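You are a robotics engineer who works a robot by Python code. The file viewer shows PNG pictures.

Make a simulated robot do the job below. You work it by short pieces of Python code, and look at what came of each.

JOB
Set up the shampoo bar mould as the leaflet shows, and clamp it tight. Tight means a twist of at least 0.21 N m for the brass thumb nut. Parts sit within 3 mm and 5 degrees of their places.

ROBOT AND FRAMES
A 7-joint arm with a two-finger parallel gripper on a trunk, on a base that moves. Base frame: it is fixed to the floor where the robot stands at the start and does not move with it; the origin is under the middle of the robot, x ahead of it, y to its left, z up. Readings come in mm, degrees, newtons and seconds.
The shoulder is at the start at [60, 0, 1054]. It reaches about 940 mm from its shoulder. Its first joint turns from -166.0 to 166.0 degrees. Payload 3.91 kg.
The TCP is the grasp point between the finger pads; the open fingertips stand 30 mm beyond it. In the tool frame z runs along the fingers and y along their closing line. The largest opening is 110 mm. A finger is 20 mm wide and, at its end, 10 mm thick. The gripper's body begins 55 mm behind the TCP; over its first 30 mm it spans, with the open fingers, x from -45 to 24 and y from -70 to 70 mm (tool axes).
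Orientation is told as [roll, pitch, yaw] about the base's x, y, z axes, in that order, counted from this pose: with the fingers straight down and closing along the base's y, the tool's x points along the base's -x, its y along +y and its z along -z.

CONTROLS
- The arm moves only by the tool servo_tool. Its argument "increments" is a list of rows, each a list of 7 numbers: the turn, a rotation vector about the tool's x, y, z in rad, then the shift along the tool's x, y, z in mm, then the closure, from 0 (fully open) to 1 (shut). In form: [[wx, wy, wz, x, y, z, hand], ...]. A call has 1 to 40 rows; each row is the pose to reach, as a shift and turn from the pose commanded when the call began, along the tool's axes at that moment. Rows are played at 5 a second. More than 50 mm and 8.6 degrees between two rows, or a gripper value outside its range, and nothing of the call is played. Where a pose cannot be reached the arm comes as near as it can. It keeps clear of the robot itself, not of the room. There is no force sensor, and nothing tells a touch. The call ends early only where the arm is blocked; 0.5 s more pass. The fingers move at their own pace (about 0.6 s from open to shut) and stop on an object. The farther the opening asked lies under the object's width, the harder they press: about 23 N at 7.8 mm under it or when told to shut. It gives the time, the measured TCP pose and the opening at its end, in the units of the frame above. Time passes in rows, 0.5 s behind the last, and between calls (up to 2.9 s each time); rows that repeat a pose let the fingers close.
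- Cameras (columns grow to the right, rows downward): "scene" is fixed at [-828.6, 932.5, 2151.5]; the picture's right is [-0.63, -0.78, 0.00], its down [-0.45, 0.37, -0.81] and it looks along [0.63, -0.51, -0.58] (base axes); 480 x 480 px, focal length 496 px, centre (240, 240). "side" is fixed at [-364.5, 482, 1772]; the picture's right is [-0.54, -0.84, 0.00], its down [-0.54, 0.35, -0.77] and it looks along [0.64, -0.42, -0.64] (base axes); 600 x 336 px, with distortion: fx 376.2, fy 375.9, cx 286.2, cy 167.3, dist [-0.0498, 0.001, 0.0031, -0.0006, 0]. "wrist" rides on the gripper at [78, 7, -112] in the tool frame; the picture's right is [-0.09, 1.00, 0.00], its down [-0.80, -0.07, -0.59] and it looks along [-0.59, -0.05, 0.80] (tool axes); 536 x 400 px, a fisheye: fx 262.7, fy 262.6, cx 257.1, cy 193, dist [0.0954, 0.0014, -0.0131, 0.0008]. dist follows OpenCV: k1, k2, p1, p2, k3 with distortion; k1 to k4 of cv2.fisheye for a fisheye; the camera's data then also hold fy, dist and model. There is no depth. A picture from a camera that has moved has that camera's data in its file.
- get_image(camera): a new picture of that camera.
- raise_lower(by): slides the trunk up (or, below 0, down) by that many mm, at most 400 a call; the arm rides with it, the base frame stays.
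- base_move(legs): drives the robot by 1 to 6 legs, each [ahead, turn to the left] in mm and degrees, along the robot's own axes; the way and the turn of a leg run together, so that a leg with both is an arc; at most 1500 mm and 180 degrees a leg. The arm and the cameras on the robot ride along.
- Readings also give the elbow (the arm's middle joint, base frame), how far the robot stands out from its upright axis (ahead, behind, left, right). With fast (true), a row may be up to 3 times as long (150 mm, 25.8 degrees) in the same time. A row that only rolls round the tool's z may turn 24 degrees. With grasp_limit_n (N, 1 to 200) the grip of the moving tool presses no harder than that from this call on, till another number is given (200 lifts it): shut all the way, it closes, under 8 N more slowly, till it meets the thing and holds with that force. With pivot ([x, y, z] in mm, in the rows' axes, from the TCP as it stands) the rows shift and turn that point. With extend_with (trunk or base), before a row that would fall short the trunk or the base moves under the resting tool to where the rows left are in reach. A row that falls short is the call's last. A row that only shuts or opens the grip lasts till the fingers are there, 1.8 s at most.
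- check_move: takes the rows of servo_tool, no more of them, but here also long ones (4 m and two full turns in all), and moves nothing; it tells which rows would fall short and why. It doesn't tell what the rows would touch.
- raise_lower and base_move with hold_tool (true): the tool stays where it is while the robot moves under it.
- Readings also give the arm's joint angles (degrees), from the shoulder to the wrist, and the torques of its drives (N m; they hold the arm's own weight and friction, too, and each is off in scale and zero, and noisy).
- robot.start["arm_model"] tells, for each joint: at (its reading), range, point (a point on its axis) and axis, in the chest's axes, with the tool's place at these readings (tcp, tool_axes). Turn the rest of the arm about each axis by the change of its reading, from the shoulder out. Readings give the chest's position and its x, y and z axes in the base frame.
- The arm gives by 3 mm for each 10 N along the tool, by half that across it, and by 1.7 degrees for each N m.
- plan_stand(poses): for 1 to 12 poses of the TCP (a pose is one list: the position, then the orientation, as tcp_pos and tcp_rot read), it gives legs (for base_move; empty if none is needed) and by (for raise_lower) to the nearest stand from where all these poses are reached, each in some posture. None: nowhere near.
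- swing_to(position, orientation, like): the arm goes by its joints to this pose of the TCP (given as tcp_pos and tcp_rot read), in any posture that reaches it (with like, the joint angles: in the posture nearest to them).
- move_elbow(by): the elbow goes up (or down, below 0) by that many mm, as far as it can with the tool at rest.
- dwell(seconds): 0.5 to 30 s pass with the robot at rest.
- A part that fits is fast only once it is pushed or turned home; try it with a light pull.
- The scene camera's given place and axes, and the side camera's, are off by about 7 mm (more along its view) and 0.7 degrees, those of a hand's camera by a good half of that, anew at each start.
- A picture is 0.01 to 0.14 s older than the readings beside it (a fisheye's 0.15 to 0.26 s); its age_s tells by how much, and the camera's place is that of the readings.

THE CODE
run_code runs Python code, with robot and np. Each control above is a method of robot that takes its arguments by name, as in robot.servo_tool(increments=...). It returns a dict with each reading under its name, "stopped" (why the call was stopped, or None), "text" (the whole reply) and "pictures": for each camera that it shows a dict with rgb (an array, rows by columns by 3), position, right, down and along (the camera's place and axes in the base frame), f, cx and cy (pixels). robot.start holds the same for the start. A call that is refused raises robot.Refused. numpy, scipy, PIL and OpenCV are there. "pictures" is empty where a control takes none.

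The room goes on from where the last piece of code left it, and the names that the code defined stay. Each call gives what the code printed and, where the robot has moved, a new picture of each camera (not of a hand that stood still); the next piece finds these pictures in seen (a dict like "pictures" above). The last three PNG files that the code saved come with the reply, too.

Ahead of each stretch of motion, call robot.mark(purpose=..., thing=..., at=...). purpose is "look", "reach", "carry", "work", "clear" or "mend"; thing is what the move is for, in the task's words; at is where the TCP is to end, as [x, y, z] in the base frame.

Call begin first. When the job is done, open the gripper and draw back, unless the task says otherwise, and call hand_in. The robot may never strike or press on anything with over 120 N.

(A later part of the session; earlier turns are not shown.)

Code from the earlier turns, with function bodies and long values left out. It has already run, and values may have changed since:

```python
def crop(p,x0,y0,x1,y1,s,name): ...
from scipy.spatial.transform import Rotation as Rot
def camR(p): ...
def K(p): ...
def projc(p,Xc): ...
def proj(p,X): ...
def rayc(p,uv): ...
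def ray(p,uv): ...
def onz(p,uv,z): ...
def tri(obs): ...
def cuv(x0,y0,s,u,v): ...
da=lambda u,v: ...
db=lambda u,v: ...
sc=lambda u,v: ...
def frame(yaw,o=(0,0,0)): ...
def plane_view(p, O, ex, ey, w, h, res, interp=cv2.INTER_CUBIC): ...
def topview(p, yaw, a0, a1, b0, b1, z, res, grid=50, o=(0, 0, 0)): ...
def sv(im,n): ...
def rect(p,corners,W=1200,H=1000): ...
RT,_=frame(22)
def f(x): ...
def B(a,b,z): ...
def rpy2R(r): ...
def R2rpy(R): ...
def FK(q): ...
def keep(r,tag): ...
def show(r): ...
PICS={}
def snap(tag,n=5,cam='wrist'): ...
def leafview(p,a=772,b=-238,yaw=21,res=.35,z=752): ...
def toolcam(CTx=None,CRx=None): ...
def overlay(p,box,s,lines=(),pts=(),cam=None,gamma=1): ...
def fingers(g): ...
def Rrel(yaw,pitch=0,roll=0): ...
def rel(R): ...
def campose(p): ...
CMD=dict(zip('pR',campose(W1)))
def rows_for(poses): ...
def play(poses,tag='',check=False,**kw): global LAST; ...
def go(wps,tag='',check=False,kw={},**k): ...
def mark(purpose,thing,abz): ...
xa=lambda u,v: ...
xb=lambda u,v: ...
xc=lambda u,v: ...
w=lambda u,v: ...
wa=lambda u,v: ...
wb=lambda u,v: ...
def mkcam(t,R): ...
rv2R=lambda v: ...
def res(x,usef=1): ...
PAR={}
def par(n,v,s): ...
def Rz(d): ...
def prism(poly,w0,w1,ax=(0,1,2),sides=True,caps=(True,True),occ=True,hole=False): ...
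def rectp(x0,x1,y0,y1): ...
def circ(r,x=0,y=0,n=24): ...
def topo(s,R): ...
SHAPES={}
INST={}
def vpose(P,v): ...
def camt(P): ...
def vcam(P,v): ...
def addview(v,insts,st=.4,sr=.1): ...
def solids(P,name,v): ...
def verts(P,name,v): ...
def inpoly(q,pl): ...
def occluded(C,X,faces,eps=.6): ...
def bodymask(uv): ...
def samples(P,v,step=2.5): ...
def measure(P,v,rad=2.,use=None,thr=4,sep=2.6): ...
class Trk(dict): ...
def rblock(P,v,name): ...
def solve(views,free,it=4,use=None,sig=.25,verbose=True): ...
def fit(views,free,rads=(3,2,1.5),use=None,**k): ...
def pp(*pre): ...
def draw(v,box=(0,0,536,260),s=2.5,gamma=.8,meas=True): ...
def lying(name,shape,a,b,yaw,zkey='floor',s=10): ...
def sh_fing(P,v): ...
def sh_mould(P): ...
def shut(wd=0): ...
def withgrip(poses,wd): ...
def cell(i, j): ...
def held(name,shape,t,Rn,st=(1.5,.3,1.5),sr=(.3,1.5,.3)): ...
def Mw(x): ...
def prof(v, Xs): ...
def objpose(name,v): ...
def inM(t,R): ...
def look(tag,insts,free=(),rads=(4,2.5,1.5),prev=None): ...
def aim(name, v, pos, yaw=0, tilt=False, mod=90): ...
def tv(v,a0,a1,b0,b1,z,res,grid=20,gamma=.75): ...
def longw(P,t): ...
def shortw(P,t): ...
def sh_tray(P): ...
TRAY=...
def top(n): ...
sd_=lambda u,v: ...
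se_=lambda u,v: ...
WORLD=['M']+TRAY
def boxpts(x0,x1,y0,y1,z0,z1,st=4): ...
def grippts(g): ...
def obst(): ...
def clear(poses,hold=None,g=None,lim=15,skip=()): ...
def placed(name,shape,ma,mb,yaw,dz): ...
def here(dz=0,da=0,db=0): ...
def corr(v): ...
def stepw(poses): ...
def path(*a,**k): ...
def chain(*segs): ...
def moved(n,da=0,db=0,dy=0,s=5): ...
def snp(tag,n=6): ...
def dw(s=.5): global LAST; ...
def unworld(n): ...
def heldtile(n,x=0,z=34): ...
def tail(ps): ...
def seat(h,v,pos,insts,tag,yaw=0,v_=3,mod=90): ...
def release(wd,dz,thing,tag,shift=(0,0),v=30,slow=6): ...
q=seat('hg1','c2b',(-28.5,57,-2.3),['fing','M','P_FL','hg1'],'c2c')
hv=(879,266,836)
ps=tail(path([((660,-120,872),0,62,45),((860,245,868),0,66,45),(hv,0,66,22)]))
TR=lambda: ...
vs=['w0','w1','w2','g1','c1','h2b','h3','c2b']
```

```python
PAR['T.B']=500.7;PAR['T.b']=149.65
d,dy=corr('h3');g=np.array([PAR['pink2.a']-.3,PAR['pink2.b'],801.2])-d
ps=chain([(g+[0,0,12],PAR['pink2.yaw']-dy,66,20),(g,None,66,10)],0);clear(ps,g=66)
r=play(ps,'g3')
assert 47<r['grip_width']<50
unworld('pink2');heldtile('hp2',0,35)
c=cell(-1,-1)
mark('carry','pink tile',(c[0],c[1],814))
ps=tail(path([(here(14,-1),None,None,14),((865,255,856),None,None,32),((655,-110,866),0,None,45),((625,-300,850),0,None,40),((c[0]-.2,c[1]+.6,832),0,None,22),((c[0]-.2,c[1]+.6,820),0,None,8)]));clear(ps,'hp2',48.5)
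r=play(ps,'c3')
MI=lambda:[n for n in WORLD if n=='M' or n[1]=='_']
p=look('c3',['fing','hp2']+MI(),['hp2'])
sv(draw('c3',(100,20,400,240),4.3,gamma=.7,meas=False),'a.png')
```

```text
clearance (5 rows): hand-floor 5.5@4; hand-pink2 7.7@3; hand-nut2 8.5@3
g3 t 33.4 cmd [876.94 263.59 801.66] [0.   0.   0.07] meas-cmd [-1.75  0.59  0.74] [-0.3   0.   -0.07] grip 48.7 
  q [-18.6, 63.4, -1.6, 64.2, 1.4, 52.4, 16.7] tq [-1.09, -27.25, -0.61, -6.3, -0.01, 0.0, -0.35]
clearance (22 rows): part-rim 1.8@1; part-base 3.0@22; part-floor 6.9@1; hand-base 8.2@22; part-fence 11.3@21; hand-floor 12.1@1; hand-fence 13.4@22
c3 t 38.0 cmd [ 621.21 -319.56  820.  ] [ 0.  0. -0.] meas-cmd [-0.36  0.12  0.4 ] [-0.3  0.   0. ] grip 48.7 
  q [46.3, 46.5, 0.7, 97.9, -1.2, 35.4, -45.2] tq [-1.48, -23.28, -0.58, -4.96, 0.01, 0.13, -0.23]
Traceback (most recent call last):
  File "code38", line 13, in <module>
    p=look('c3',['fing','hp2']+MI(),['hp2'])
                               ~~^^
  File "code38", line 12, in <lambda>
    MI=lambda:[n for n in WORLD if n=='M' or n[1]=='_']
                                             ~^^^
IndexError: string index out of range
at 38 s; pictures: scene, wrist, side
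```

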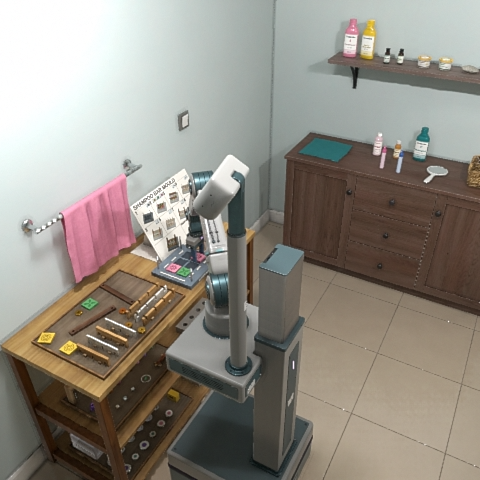

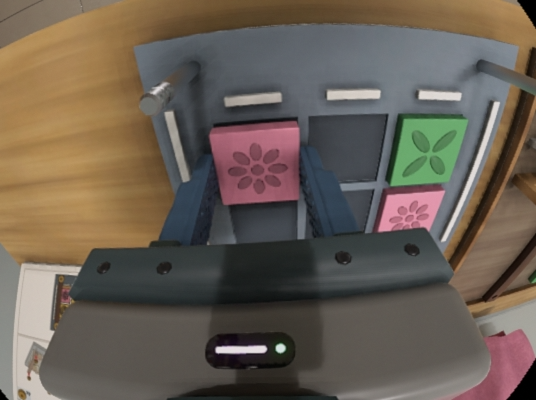

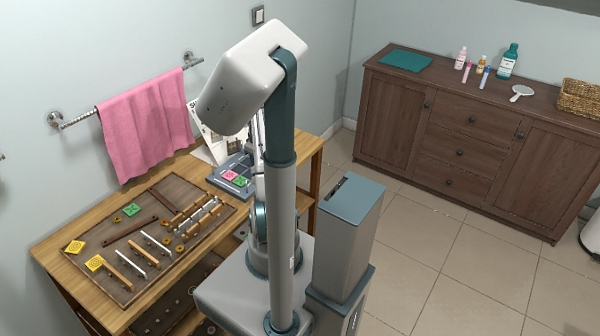

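```python
MI=lambda:[n for n in WORLD if n=='M' or n[1:2]=='_']
par('G_NL.z',-2.3,.4)
p=look('c3',['fing','hp2']+MI(),['hp2'])
sv(draw('c3',(100,20,400,240),4.3,gamma=.7,meas=False),'a.png')
```

```text
pic c3 camTCP-cmd [ 0.12 -0.69  1.33] [-0.28  0.11  0.06]
c3/fing:110,0.29 c3/G_NL:82,0.14 c3/M:689,0.18 c3/P_FL:47,0.32 c3/hp2:118,0.13
  true-cmd [-0.48 -1.25  2.04] [-0.28 -0.07  0.01]
   hp2 [-28.56 -57.79   5.44] [-0.39 -0.45  0.11] [np.float64(-0.58), np.float64(0.12), np.float64(0.03), np.float64(-0.38), np.float64(34.85), np.float64(0.32)]
at 38 s; pictures: a.png
```

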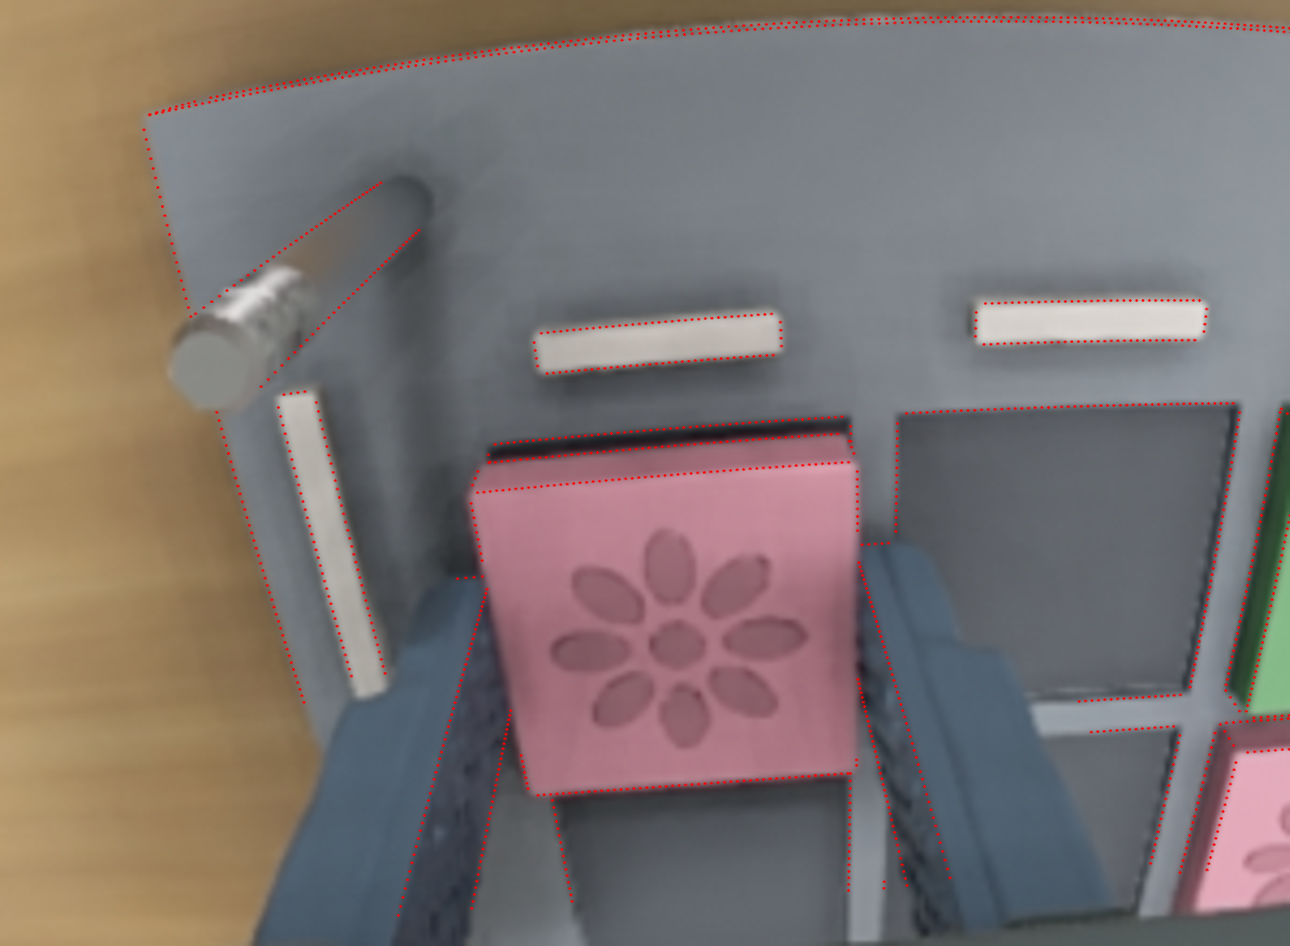

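```python
q=seat('hp2','c3',(-28.5,-57,-2.2),['fing','hp2']+MI(),'c3c')
if q[2]<-1.1:
    placed('P_NR','tile',-28.5,-57,0,-2.3)
    r=release(58,36,'pink tile','r3');p=look('r3',['fing']+MI(),['P_NR'])
    sv(overlay(p,(130,20,480,240),3.6),'a.png')
```

```text
c3c t 39.0 cmd [ 621.28 -318.77  812.36] [ 0.    0.   -0.11] meas-cmd [-1.99 -0.25  3.64] [-0.3   0.    0.11] grip 48.7 
  q [46.3, 47.1, 0.7, 97.9, -1.2, 34.7, -45.2] tq [-0.77, -19.58, -0.59, -4.38, -0.03, -0.12, -0.23]
  pic c3c camTCP-cmd [-0.52 -0.89  1.84] [-0.25 -0.02  0.07]
c3c/fing:108,0.34 c3c/G_NL:107,0.36 c3c/M:729,0.21 c3c/P_FL:43,0.27 c3c/hp2:75,0.13
  true-cmd [-0.67 -1.02  2.03] [-0.4  -0.26  0.02]
   hp2 [-28.59 -56.83  -2.1 ] [-0.52 -0.59 -0.03] [np.float64(-0.56), np.float64(0.12), np.float64(0.05), np.float64(-0.32), np.float64(34.74), np.float64(0.36)]
r3 t 40.5 cmd [ 621.28 -318.77  848.36] [ 0.    0.   -0.11] meas-cmd [-1.28  0.44  0.64] [ 0.   -0.1   0.21] grip 57.5 
  q [46.5, 43.4, 1.0, 98.0, -1.0, 38.5, -45.3] tq [-0.36, -21.58, -0.51, -5.46, -0.07, 0.14, -0.23]
  pic r3 camTCP-cmd [ 0.37 -0.49  1.06] [-0.03  0.01  0.1 ]
r3/P_NR:80,0.11 r3/fing:128,0.22 r3/G_NL:71,0.16 r3/M:743,0.17 r3/P_FL:66,0.23
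  true-cmd [-0.5  -1.02 -1.51] [-0.13 -0.1   0.07]
   P_NR [-28.46 -56.87  -2.43] [0.   0.   0.13] [np.float64(621.45), np.float64(-320.02), np.float64(-0.28), np.float64(-2.43)]
at 41 s; pictures: scene, wrist, side, a.png
```

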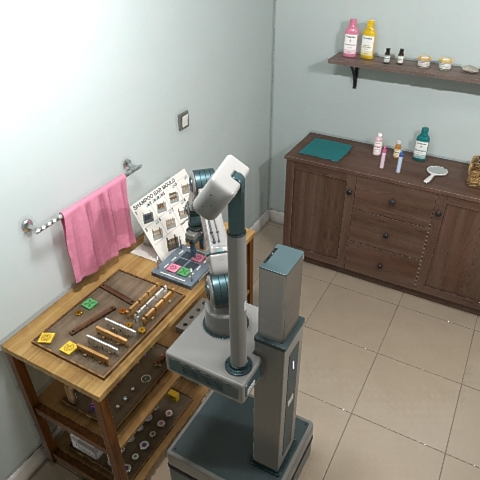

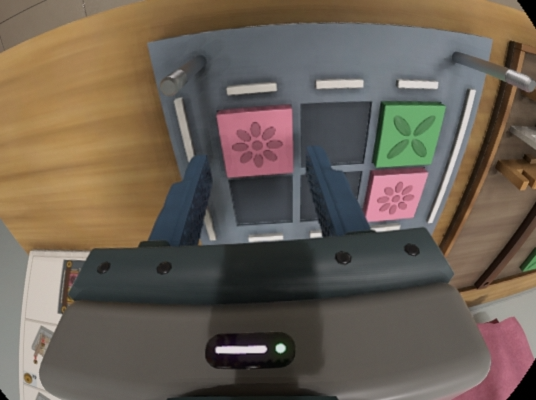

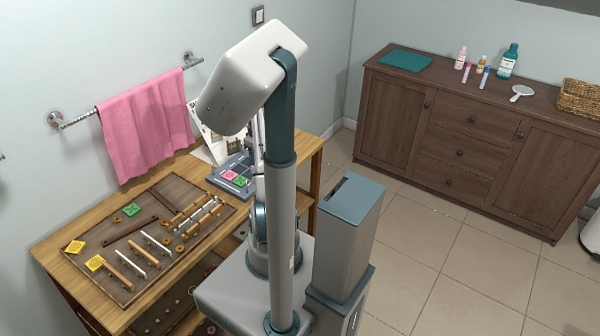

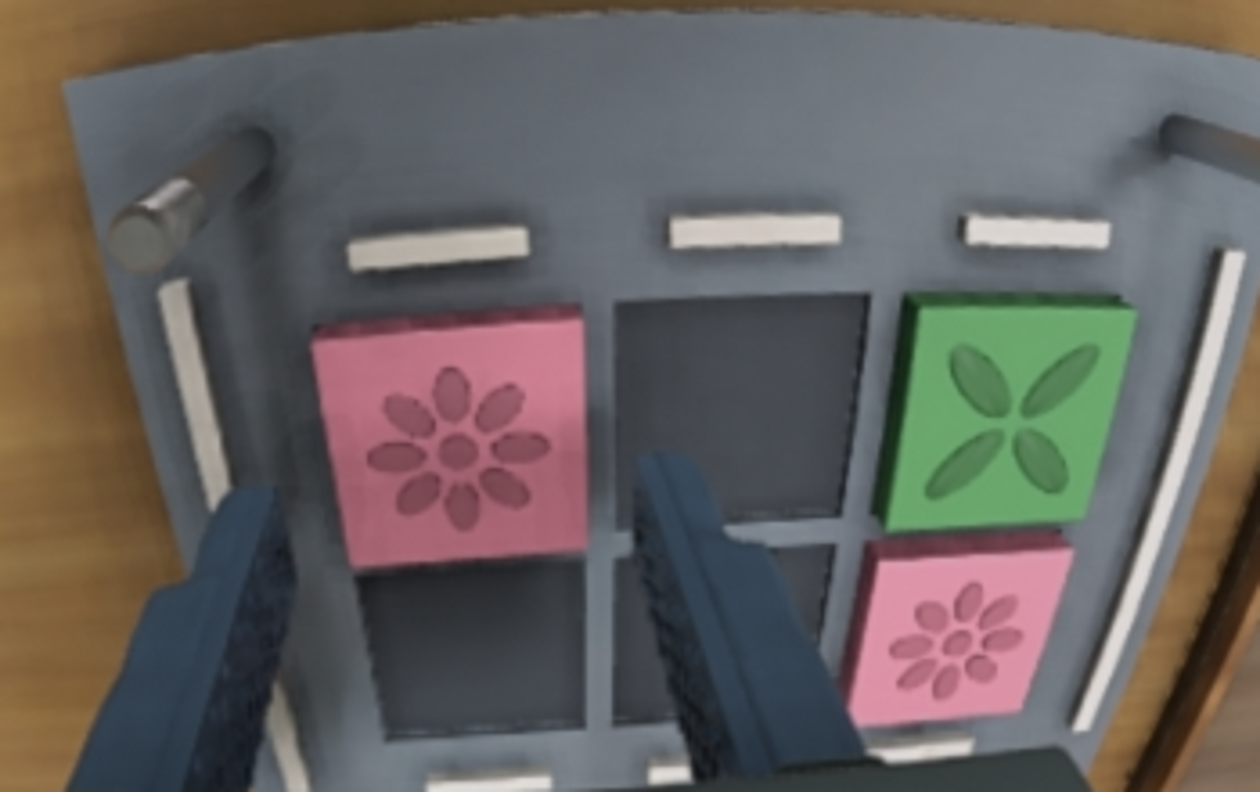

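```python
y=PAR['yel1.yaw'];g=np.array([PAR['yel1.a'],PAR['yel1.b'],801.2])+Rz(y)@[-14.5,0,0]
mark('reach','yellow tile',g)
ps=tail(path([((645,-230,868),0,54,45),((660,-110,872),4,54,45),((838,335,866),y,54,45),(g+[-.5,-.3,24],y,54,20)]));clear(ps)
r=play(ps,'h4');dw()
p=look('h4',['fing']+TR(),['yel1','yel2','T'])
sv(draw('h4',(100,0,400,240),4.3,gamma=.7,meas=False),'a.png')
```

```text
clearance (20 rows): 
h4 t 44.7 cmd [855.76 353.49 825.2 ] [ 0.    0.   24.77] meas-cmd [-0.21  1.14  0.6 ] [ 0.    0.1  -0.17] grip 53.4 
  q [-23.0, 63.6, 5.4, 59.6, -5.8, 57.2, 3.6] tq [-0.78, -28.38, 0.18, -6.25, 0.01, 0.01, -0.18]
dwell t 45.2 meas-cmd [-0.51  0.93  0.7 ] [-0.1  -0.   -0.07] grip 53.4 tq [-0.72, -28.39, 0.13, -6.22, 0.01, 0.03, -0.28]
  pic h4 camTCP-cmd [-0.   -0.45  0.16] [-0.02  0.13 -0.07]
h4/green2:56,0.08 h4/T:266,0.19 h4/fing:125,0.27 h4/nut2:70,0.32 h4/bar2:65,0.25 h4/yel1:130,0.15 h4/yel2:63,0.09
  true-cmd [1.   0.51 0.14] [-0.02  0.15 -0.1 ]
   yel1 [214.57 624.16 -15.6 ] [ 0.    0.   25.04] [np.float64(869.32), np.float64(359.26), np.float64(24.63)]
   yel2 [101.17 619.74 -15.6 ] [ 0.    0.   -1.43] [np.float64(755.89), np.float64(355.64), np.float64(-1.84)]
   T [ 74.55 414.32 -15.6 ] [ 0.    0.   -0.13] [np.float64(361.88), np.float64(500.86), np.float64(5.63), np.float64(5.68), np.float64(727.81), np.float64(150.42), np.float64(-0.54)]
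at 45 s; pictures: scene, wrist, side, a.png
```

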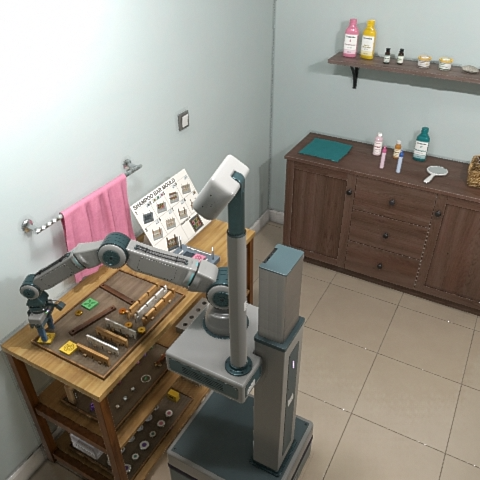

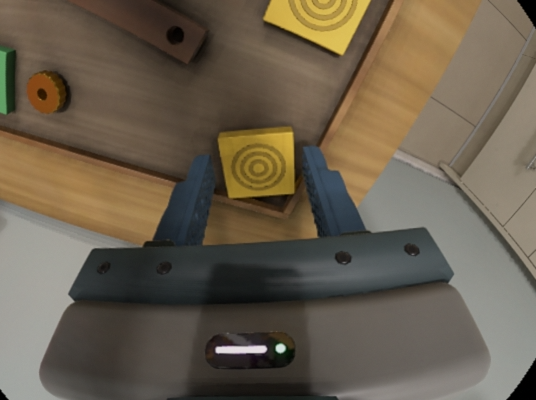

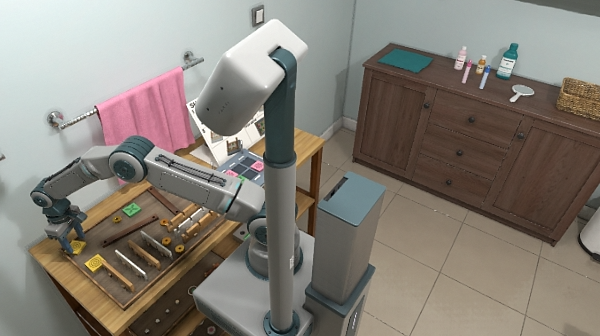

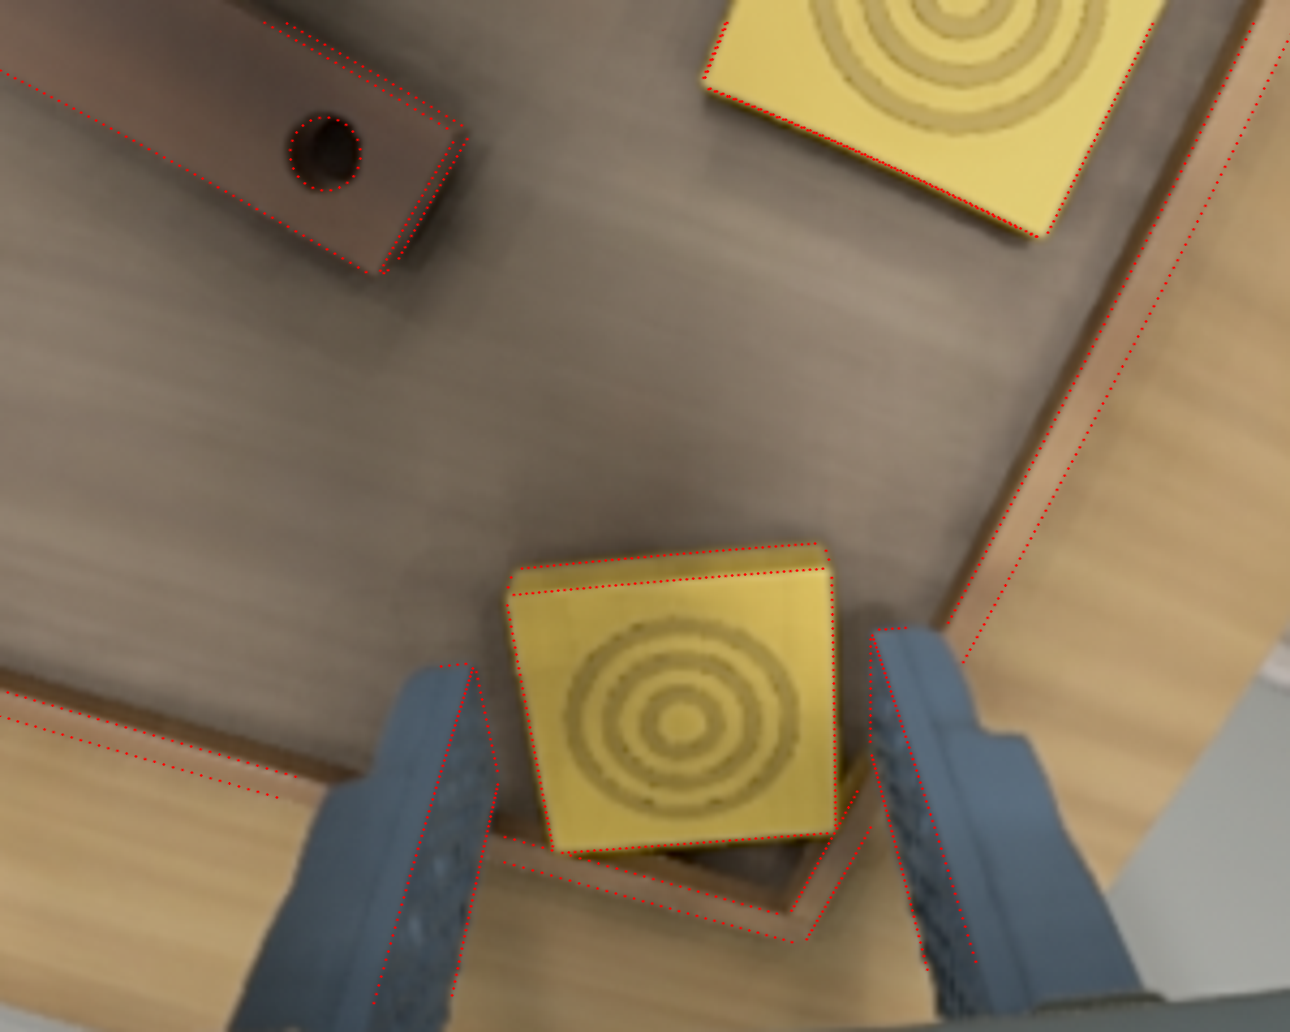

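```python
PAR.update({'T.h':7.8,'T.A':360.5,'T.B':500.2,'T.a':727.3,'T.b':149.3,'T.yaw':-.58})
d,dy=corr('h4');y=PAR['yel1.yaw'];g=np.array([PAR['yel1.a'],PAR['yel1.b'],801.6])+Rz(y)@[-14.5,-.3,0]
clear([(RT@g,Rrel(y),53.5)],g=53.5)
g=g-d
ps=chain([(g+[0,0,12],y-dy,54,12),(g,None,54,8)],0)
r=play(ps,'g4')
assert 47<r['grip_width']<50 and (np.array(r['tcp_pos'])-CMD['p'])[2]<2.5
unworld('yel1');heldtile('hy1',-14.9,35.4)
c=cell(1,-1);t_=np.array([c[0]-14.7,c[1]+1.0,820.5])
mark('carry','yellow tile',(t_[0],t_[1],814))
ps=tail(path([(here(14,-.7,-.7),None,None,14),((845,340,858),None,None,32),((650,-110,866),0,None,45),(t_+[-3,20,32],0,None,40),(t_+[0,0,12],0,None,22),(t_,0,None,8)]));clear(ps,'hy1',48.5)
r=play(ps,'c4')
p=look('c4',['fing','hy1']+MI(),['hy1'])
sv(draw('c4',(100,20,400,240),4.3,gamma=.7,meas=False),'a.png')
```

```text
clearance (1 rows): hand-yel1 1.7@1; hand-rim 2.0@1; hand-floor 5.4@1
g4 t 46.9 cmd [855.27 352.43 801.46] [ 0.    0.   24.73] meas-cmd [-0.97  0.44  0.14] [ 0.    0.   -0.03] grip 48.3 
  q [-23.0, 65.6, 5.2, 59.7, -5.9, 55.0, 3.5] tq [-0.78, -27.82, 0.02, -6.59, -0.01, 0.08, -0.24]
clearance (23 rows): part-rim 1.2@1; part-base 3.1@23; part-floor 7.0@1; hand-rim 7.1@1; hand-P_NR 7.5@23; part-P_NR 7.6@22; hand-base 8.7@23; part-fence 11.3@22; hand-floor 12.7@1; hand-fence 13.8@23
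c4 t 51.7 cmd [ 663.71 -319.56  820.5 ] [ 0.  0. -0.] meas-cmd [-0.97 -0.3   0.7 ] [0.  0.1 0. ] grip 48.3 
  q [43.6, 49.7, 1.2, 90.4, -1.6, 39.9, -41.9] tq [-0.62, -23.93, -0.7, -5.33, 0.02, 0.04, -0.32]
  pic c4 camTCP-cmd [-0.22 -0.32  1.03] [-0.02  0.3   0.07]
c4/P_NR:114,0.15 c4/fing:113,0.35 c4/G_NL:112,0.27 c4/hy1:92,0.13 c4/M:930,0.16 c4/P_FL:97,0.45
  true-cmd [-0.67 -1.01  1.65] [-0.1   0.22 -0.1 ]
   hy1 [ 28.62 -57.13   5.31] [-0.33 -0.43  0.4 ] [np.float64(-15.62), np.float64(0.23), np.float64(-0.03), np.float64(-0.65), np.float64(35.02), np.float64(-0.09)]
at 52 s; pictures: scene, wrist, side, a.png
```

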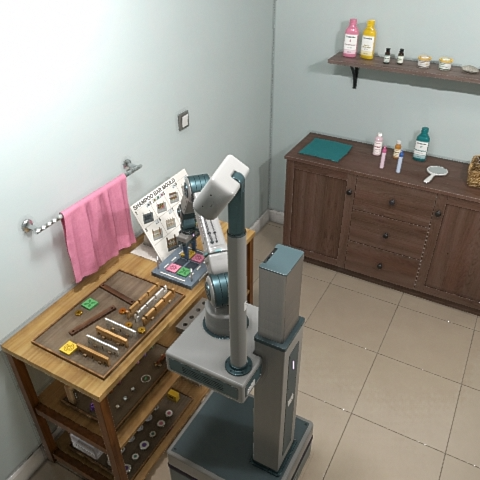

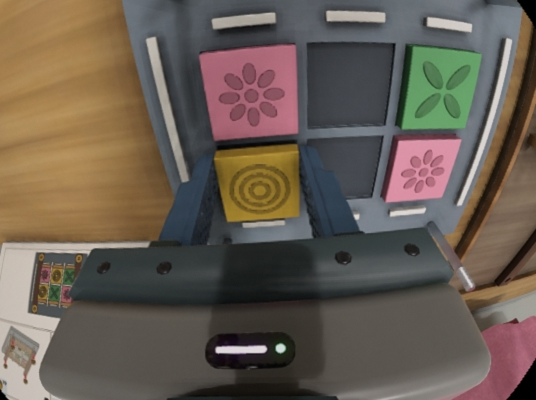

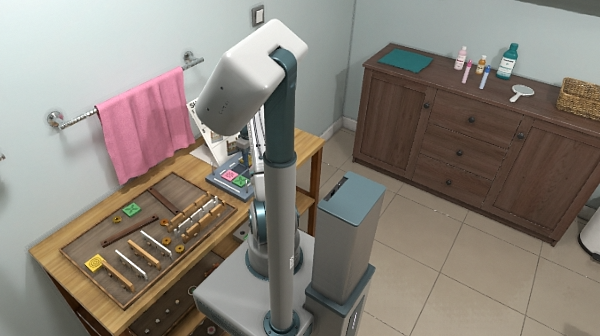

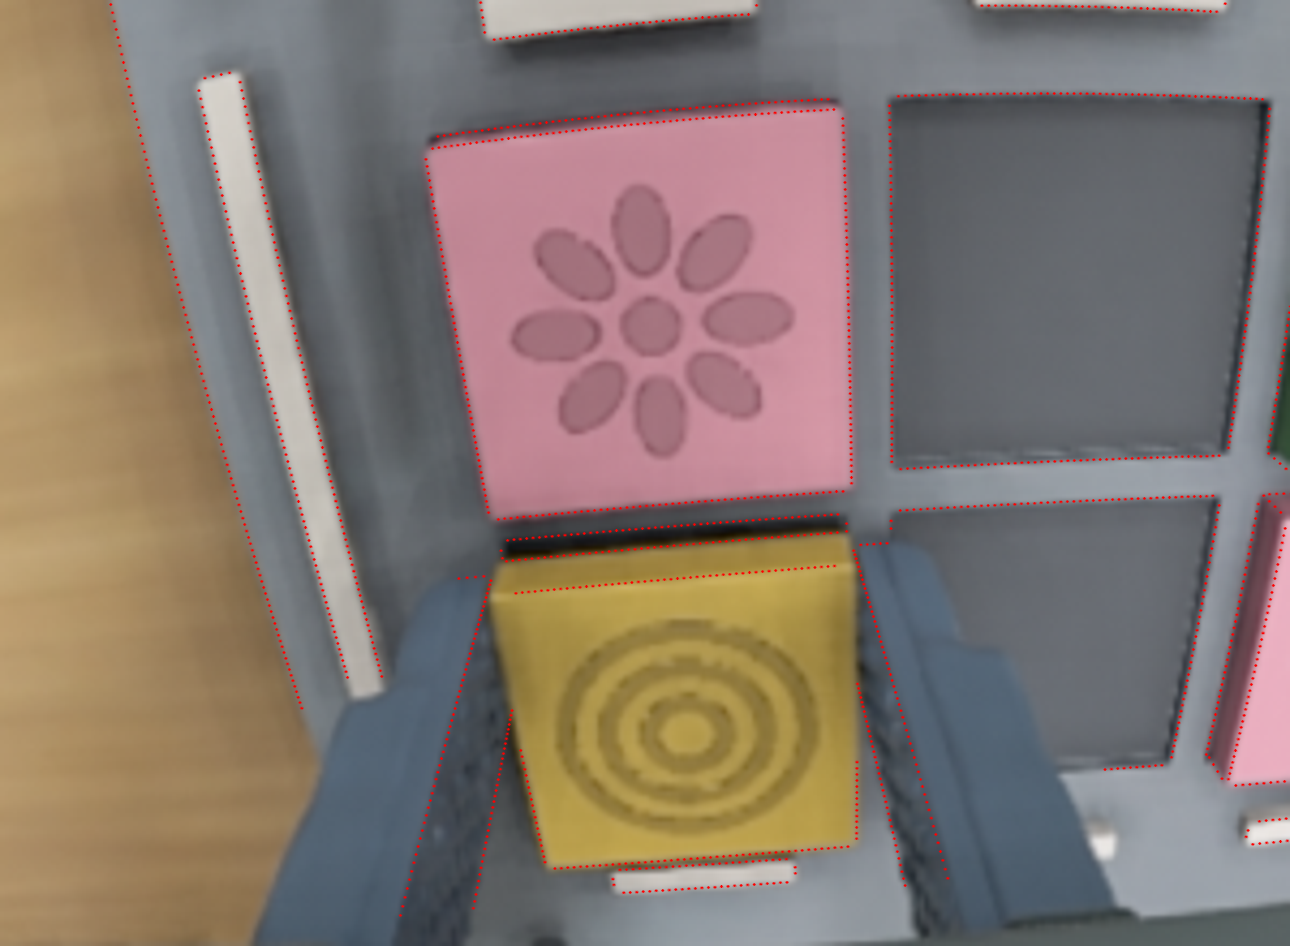

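```python
q=seat('hy1','c4',(28.5,-57,-2.2),['fing','hy1']+MI(),'c4c')
if q[2]<-1.1:
    placed('Y_FR','tile',28.5,-57,0,-2.3)
    r=release(58,36,'yellow tile','r4');p=look('r4',['fing']+MI(),['Y_FR'])
    sv(overlay(p,(130,20,480,240),3.6),'a.png')
    mark('reach','green tile',(857,137,804))
    ps=tail(path([((668,-110,868),-2,62,45),((835,115,866),-5,64,45),((856.5,137,828),-5,64,20)]));clear(ps)
    r=play(ps,'h5');dw()
    p=look('h5',['fing']+TR(),['green2'])
    sv(draw('h5',(100,0,400,240),4.3,gamma=.7,meas=False),'b.png')
```

```text
c4c t 52.7 cmd [ 663.6  -319.32  812.99] [ 0.   0.  -0.4] meas-cmd [-0.88 -0.85  3.21] [-0.1  0.  -0.2] grip 48.3 
  q [43.5, 50.5, 1.1, 90.2, -1.5, 39.3, -41.4] tq [-1.22, -23.5, -0.3, -5.1, 0.14, -0.21, -0.28]
  pic c4c camTCP-cmd [ 0.39 -1.39  2.63] [ 0.02  0.16 -0.19]
c4c/P_NR:142,0.34 c4c/fing:111,0.37 c4c/G_NL:118,0.29 c4c/hy1:78,0.16 c4c/M:976,0.16 c4c/P_FL:102,0.47
  true-cmd [-0.11 -1.52  1.19] [-0.13  0.22 -0.26]
   hy1 [ 28.89 -57.53  -2.36] [-0.31 -0.11 -0.22] [np.float64(-15.44), np.float64(0.18), np.float64(0.01), np.float64(-0.33), np.float64(34.73), np.float64(-0.04)]
r4 t 54.2 cmd [ 663.6  -319.32  848.99] [ 0.   0.  -0.4] meas-cmd [-2.48  0.01  0.01] [-0.1  0.  -0.2] grip 57.6 
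  q [43.6, 46.7, 1.2, 90.8, -1.4, 42.5, -41.5] tq [-1.18, -23.66, -0.88, -5.79, -0.02, 0.18, -0.25]
  pic r4 camTCP-cmd [-0.31 -0.5   0.57] [ 0.02  0.13 -0.08]
r4/P_NR:87,0.15 r4/fing:127,0.18 r4/G_NL:82,0.18 r4/M:880,0.15 r4/Y_FR:83,0.20 r4/P_FL:87,0.26
  true-cmd [-1.39 -0.46 -1.53] [-0.13  0.12 -0.2 ]
   Y_FR [ 25.13 -57.41  -2.58] [ 0.    0.   -0.21] [np.float64(675.04), np.float64(-320.94), np.float64(-0.61), np.float64(-2.58)]
clearance (16 rows): 
h5 t 57.7 cmd [856.5 137.  828. ] [ 0.  0. -5.] meas-cmd [-0.76  1.63  0.5 ] [0.  0.  0.3] grip 63.7 
  q [-7.6, 54.3, -1.2, 79.0, 1.2, 46.7, 10.4] tq [-0.34, -25.54, -0.8, -5.63, 0.13, 0.05, -0.26]
dwell t 58.2 meas-cmd [-0.83  1.44  0.7 ] [ 0.  -0.1  0.3] grip 63.7 tq [-0.72, -25.4, -1.57, -5.8, 0.06, 0.08, -0.26]
  pic h5 camTCP-cmd [ 0.8  -0.26 -0.31] [-0.03  0.04  0.38]
h5/green2:139,0.19 h5/T:353,0.29 h5/fing:128,0.14 h5/nut2:67,0.35 h5/bar1:293,0.22 h5/bar2:220,0.11
  true-cmd [ 0.59  0.34 -0.38] [-0.22 -0.1   0.16]
   green2 [203.95 401.6  -15.6 ] [ 0.    0.   -4.54] [np.float64(857.12), np.float64(136.78), np.float64(-4.95)]
at 58 s; pictures: scene, wrist, side, a.png, b.png
```

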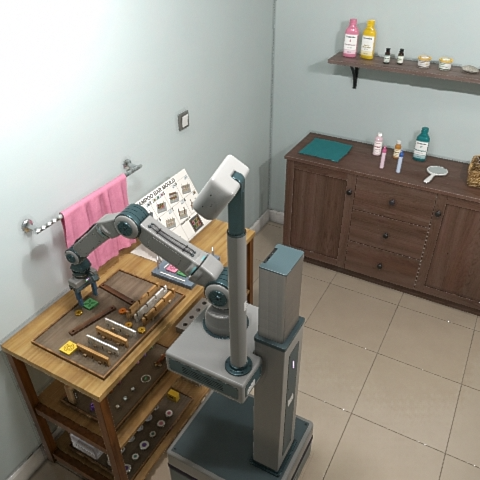

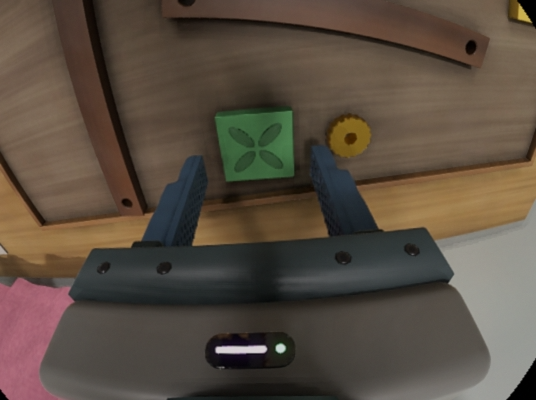

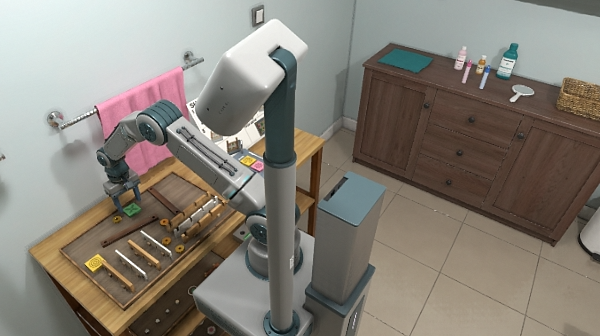

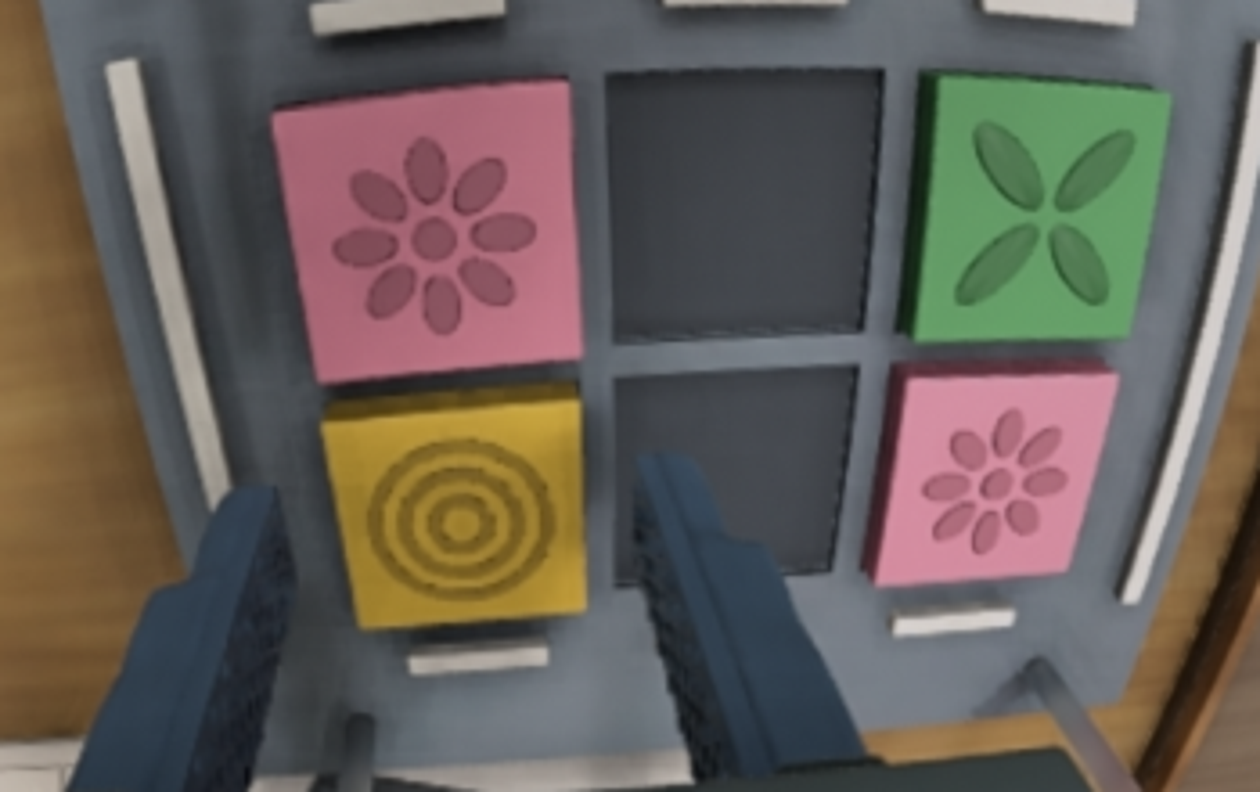

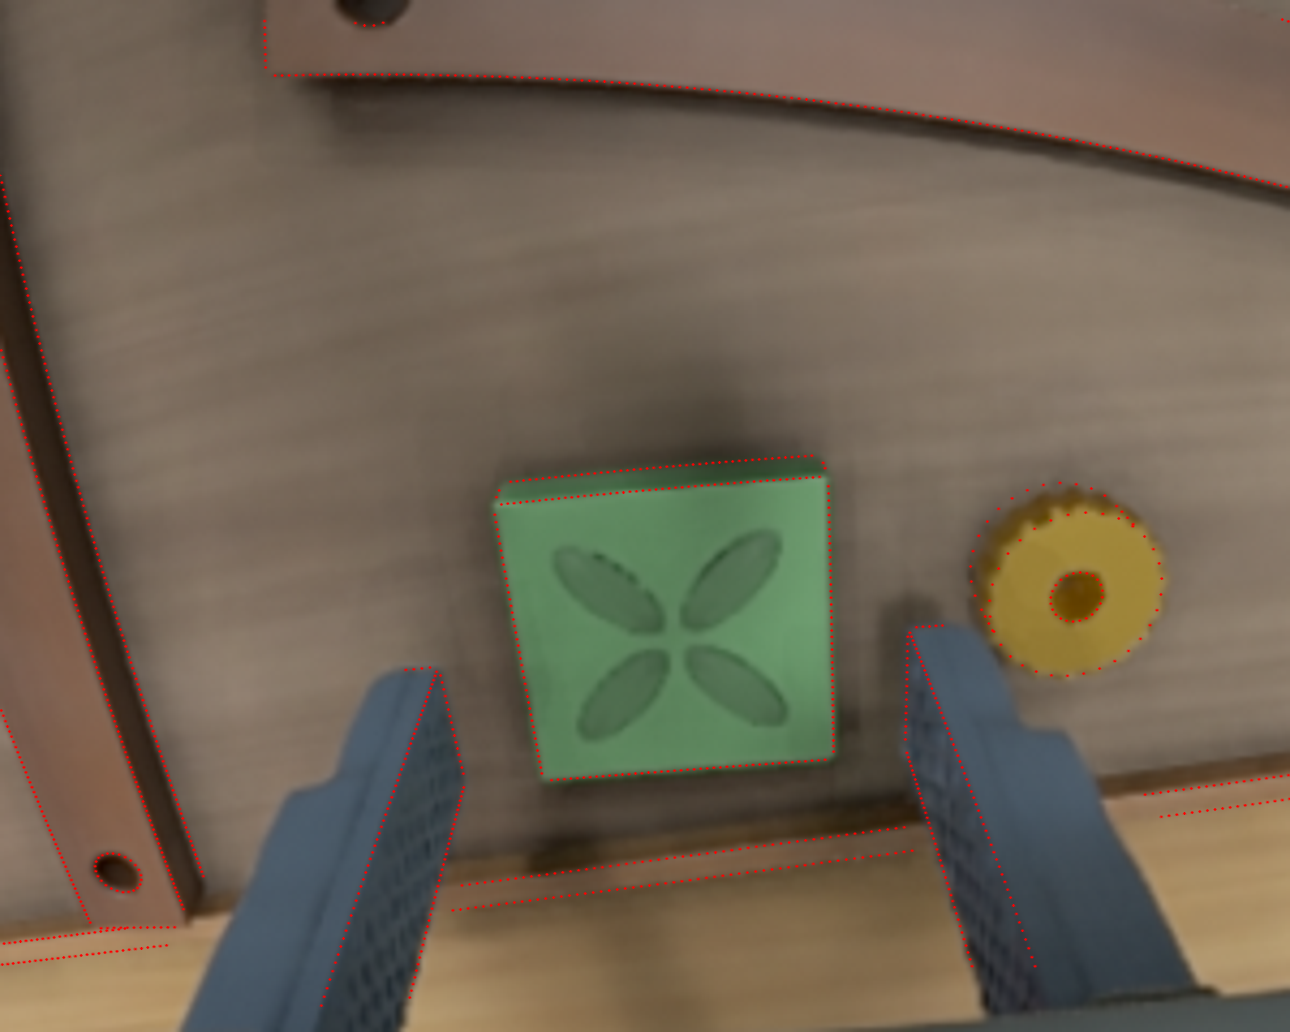

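```python
sv(np.hstack([draw('r4',(195,100,320,230),5.3,gamma=.7,meas=False),overlay(PICS['r4'],(195,100,320,230),5.3,gamma=.7)]),'a.png')
sv(np.hstack([draw('c4c',(195,110,320,240),5.3,gamma=.7,meas=False),overlay(PICS['c4c'],(195,110,320,240),5.3,gamma=.7)]),'b.png')
sv(np.hstack([tv('r4',590,740,-360,-160,PAR['m.z']+7.8,.3,grid=0),tv('r3',590,740,-360,-160,PAR['m.z']+7.8,.3,grid=0)]),'c.png')
```

```text
at 58 s; pictures: a.png, b.png, c.png
```

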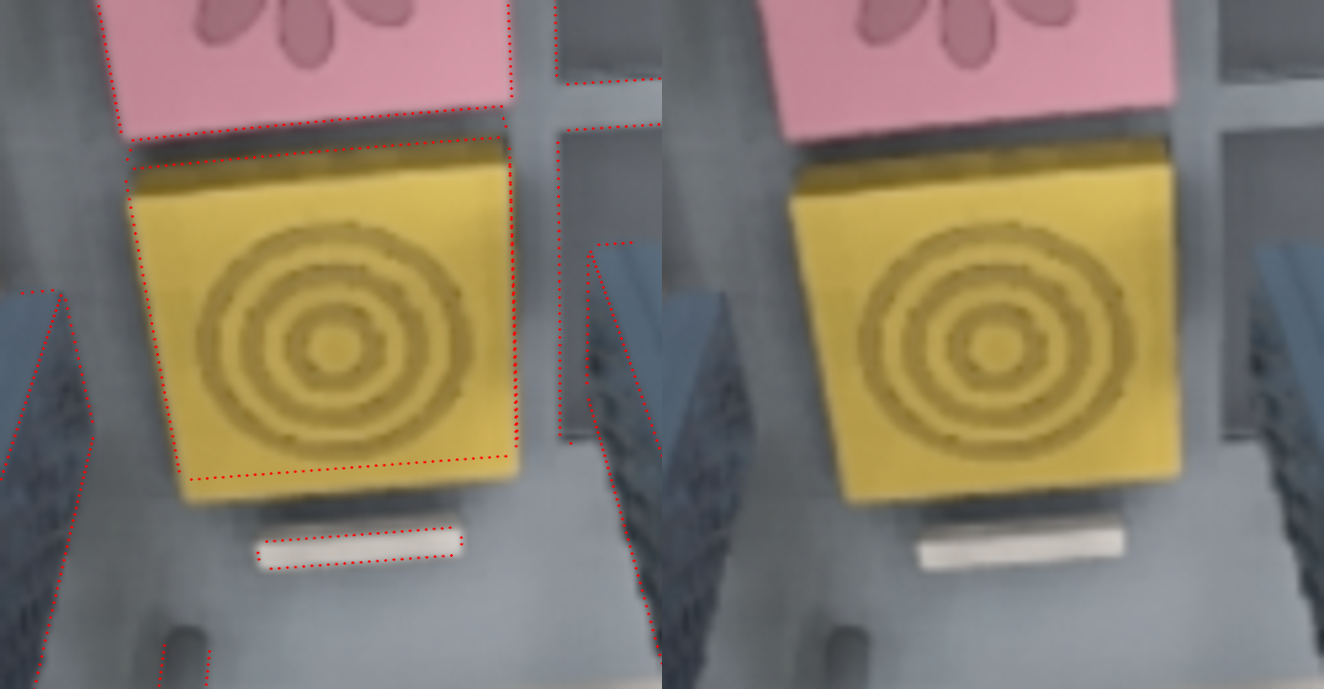

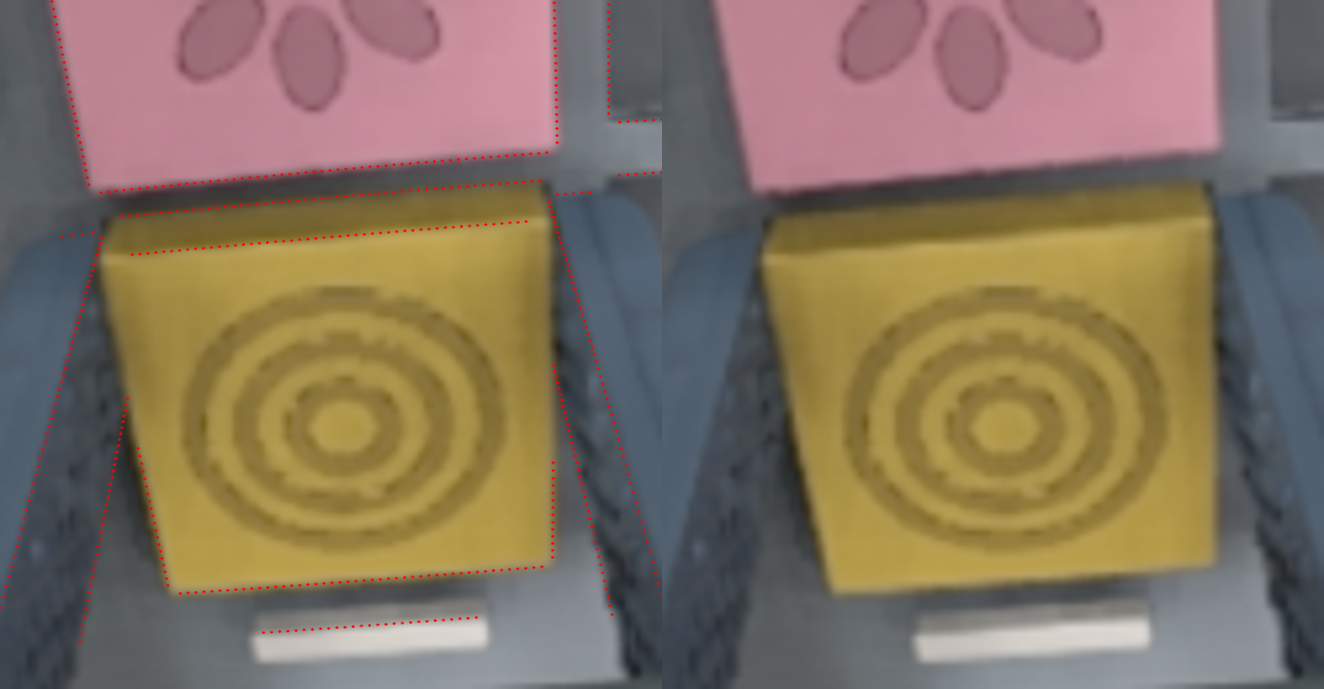

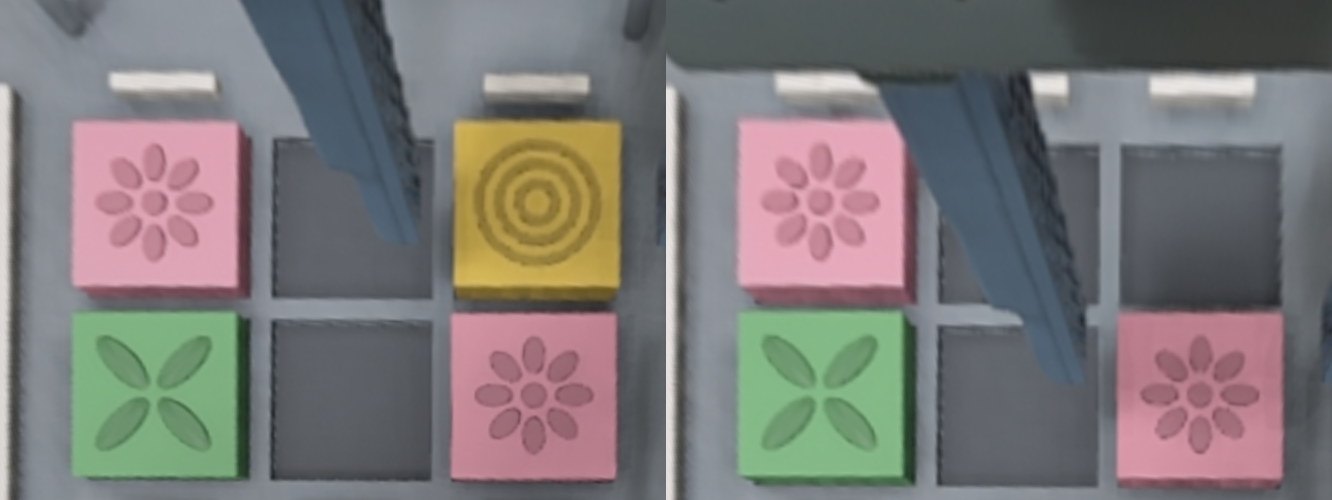

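```python
SHAPES['ptile']=lambda P:[prism(rectp(-P['t.s']/2,P['t.s']/2,-P['t.s']/2,P['t.s']/2),2.4,P['t.h'],sides=False)]
for n in MI()[1:]: INST[n]=('ptile',INST[n][1]);par(n+'.z',-2.4,.3)
X=Mw([28.7,-57.3,0]);par('Y_FR.a',X[0],.5);par('Y_FR.b',X[1],.5)
fit(['r4','r3'],lambda k:k.startswith(('r4.','r3.','Y_','P_','G_')),rads=(1.5,1.5))
for n in MI()[1:]: print(n,*inM(*objpose(n,None)))
def look(tag,insts,free=(),rads=(3,2,1.5),n=6,rad0=(4,2.5)):
    p=snp(tag,n);addview(tag,insts,.6,.15)
    cp,cR=p['cmd'];d=np.r_[.5*(cp@RT-p['vt']),.5*Rot.from_matrix(RT.T@cR@p['vR'].T).as_rotvec(degrees=True)]
    for i in range(6): par('%s.%d'%(tag,i),d[i],.8 if i<3 else .15)
    return relook(tag,free,rads,rad0)
def relook(tag,free=(),rads=(3,2,1.5),rad0=(4,2.5)):
    p=PICS[tag];cp,cR=p['cmd'];fixed=[n for n in p['insts'] if n not in free and n!='fing']
    for rad in rad0: measure(PAR,tag,rad,fixed);solve([tag],lambda k:k.startswith(tag+'.'),verbose=False)
    fit([tag],lambda k:k.startswith((tag+'.',)+tuple(f+'.' for f in free)),rads=rads)
    t,R=vpose(PAR,tag);print('  true-cmd',t-cp@RT,(rel(RT@R)-rel(cR)+180)%360-180)
    for f in free: print('  ',f,*inM(*objpose(f,tag)),np.array([PAR[k] for k in PAR if k.startswith(f+'.')]))
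    return p
d,dy=corr('h5');y=PAR['green2.yaw'];g=np.array([PAR['green2.a']-.4,PAR['green2.b'],804.7])-d
ps=chain([(g+[0,0,10],y-dy,64,14),(g,None,64,8)],0)
r=play(ps,'g5');dw()
assert 47<r['grip_width']<50
unworld('green2');heldtile('hg2',-.5,38.6)
p=look('g5',['fing','hg2']+TR(),['hg2'])
sv(draw('g5',(170,80,350,230),6,gamma=.7,meas=False),'a.png')
```

```text
r4/P_NR:87,0.11 r4/fing:127,0.18 r4/G_NL:128,0.26 r4/M:880,0.14 r4/Y_FR:97,0.13 r4/P_FL:109,0.10 r3/P_NR:78,0.12 r3/fing:128,0.22 r3/G_NL:118,0.27 r3/M:723,0.15 r3/P_FL:78,0.10
P_FL [28.1  57.02 -2.3 ] [0.   0.   0.17]
G_NL [-28.77  56.97  -2.69] [0.   0.   0.22]
P_NR [-28.54 -56.88  -2.5 ] [0.   0.   0.29]
Y_FR [ 28.91 -57.41  -2.24] [0.   0.   0.31]
g5 t 60.2 cmd [856.12 136.44 805.08] [ 0.    0.   -5.11] meas-cmd [ 1.62  0.2  -0.08] [ 0.    0.   -0.09] grip 48.5 
  q [-7.5, 56.5, -1.2, 78.8, 1.4, 44.7, 10.6] tq [-1.4, -25.25, -1.31, -5.8, 0.02, 0.11, -0.23]
dwell t 60.7 meas-cmd [ 1.62  0.2  -0.08] [ 0.    0.   -0.09] grip 48.5 tq [-0.56, -25.46, -0.77, -5.58, 0.0, 0.11, -0.23]
  pic g5 camTCP-cmd [ 0.86 -1.9   0.03] [-0.05  0.1  -0.02]
g5/T:297,0.33 g5/fing:119,0.33 g5/nut2:65,0.37 g5/bar1:331,0.18 g5/hg2:117,0.11 g5/bar2:229,0.18
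  true-cmd [ 1.01 -0.37 -0.78] [-0.17 -0.08 -0.18]
   hg2 [204.45 400.44 -16.19] [-0.15 -0.87 -4.8 ] [-0.46 -0.02 -0.28 -0.79 38.74 -0.07]
at 61 s; pictures: scene, wrist, side, a.png
```

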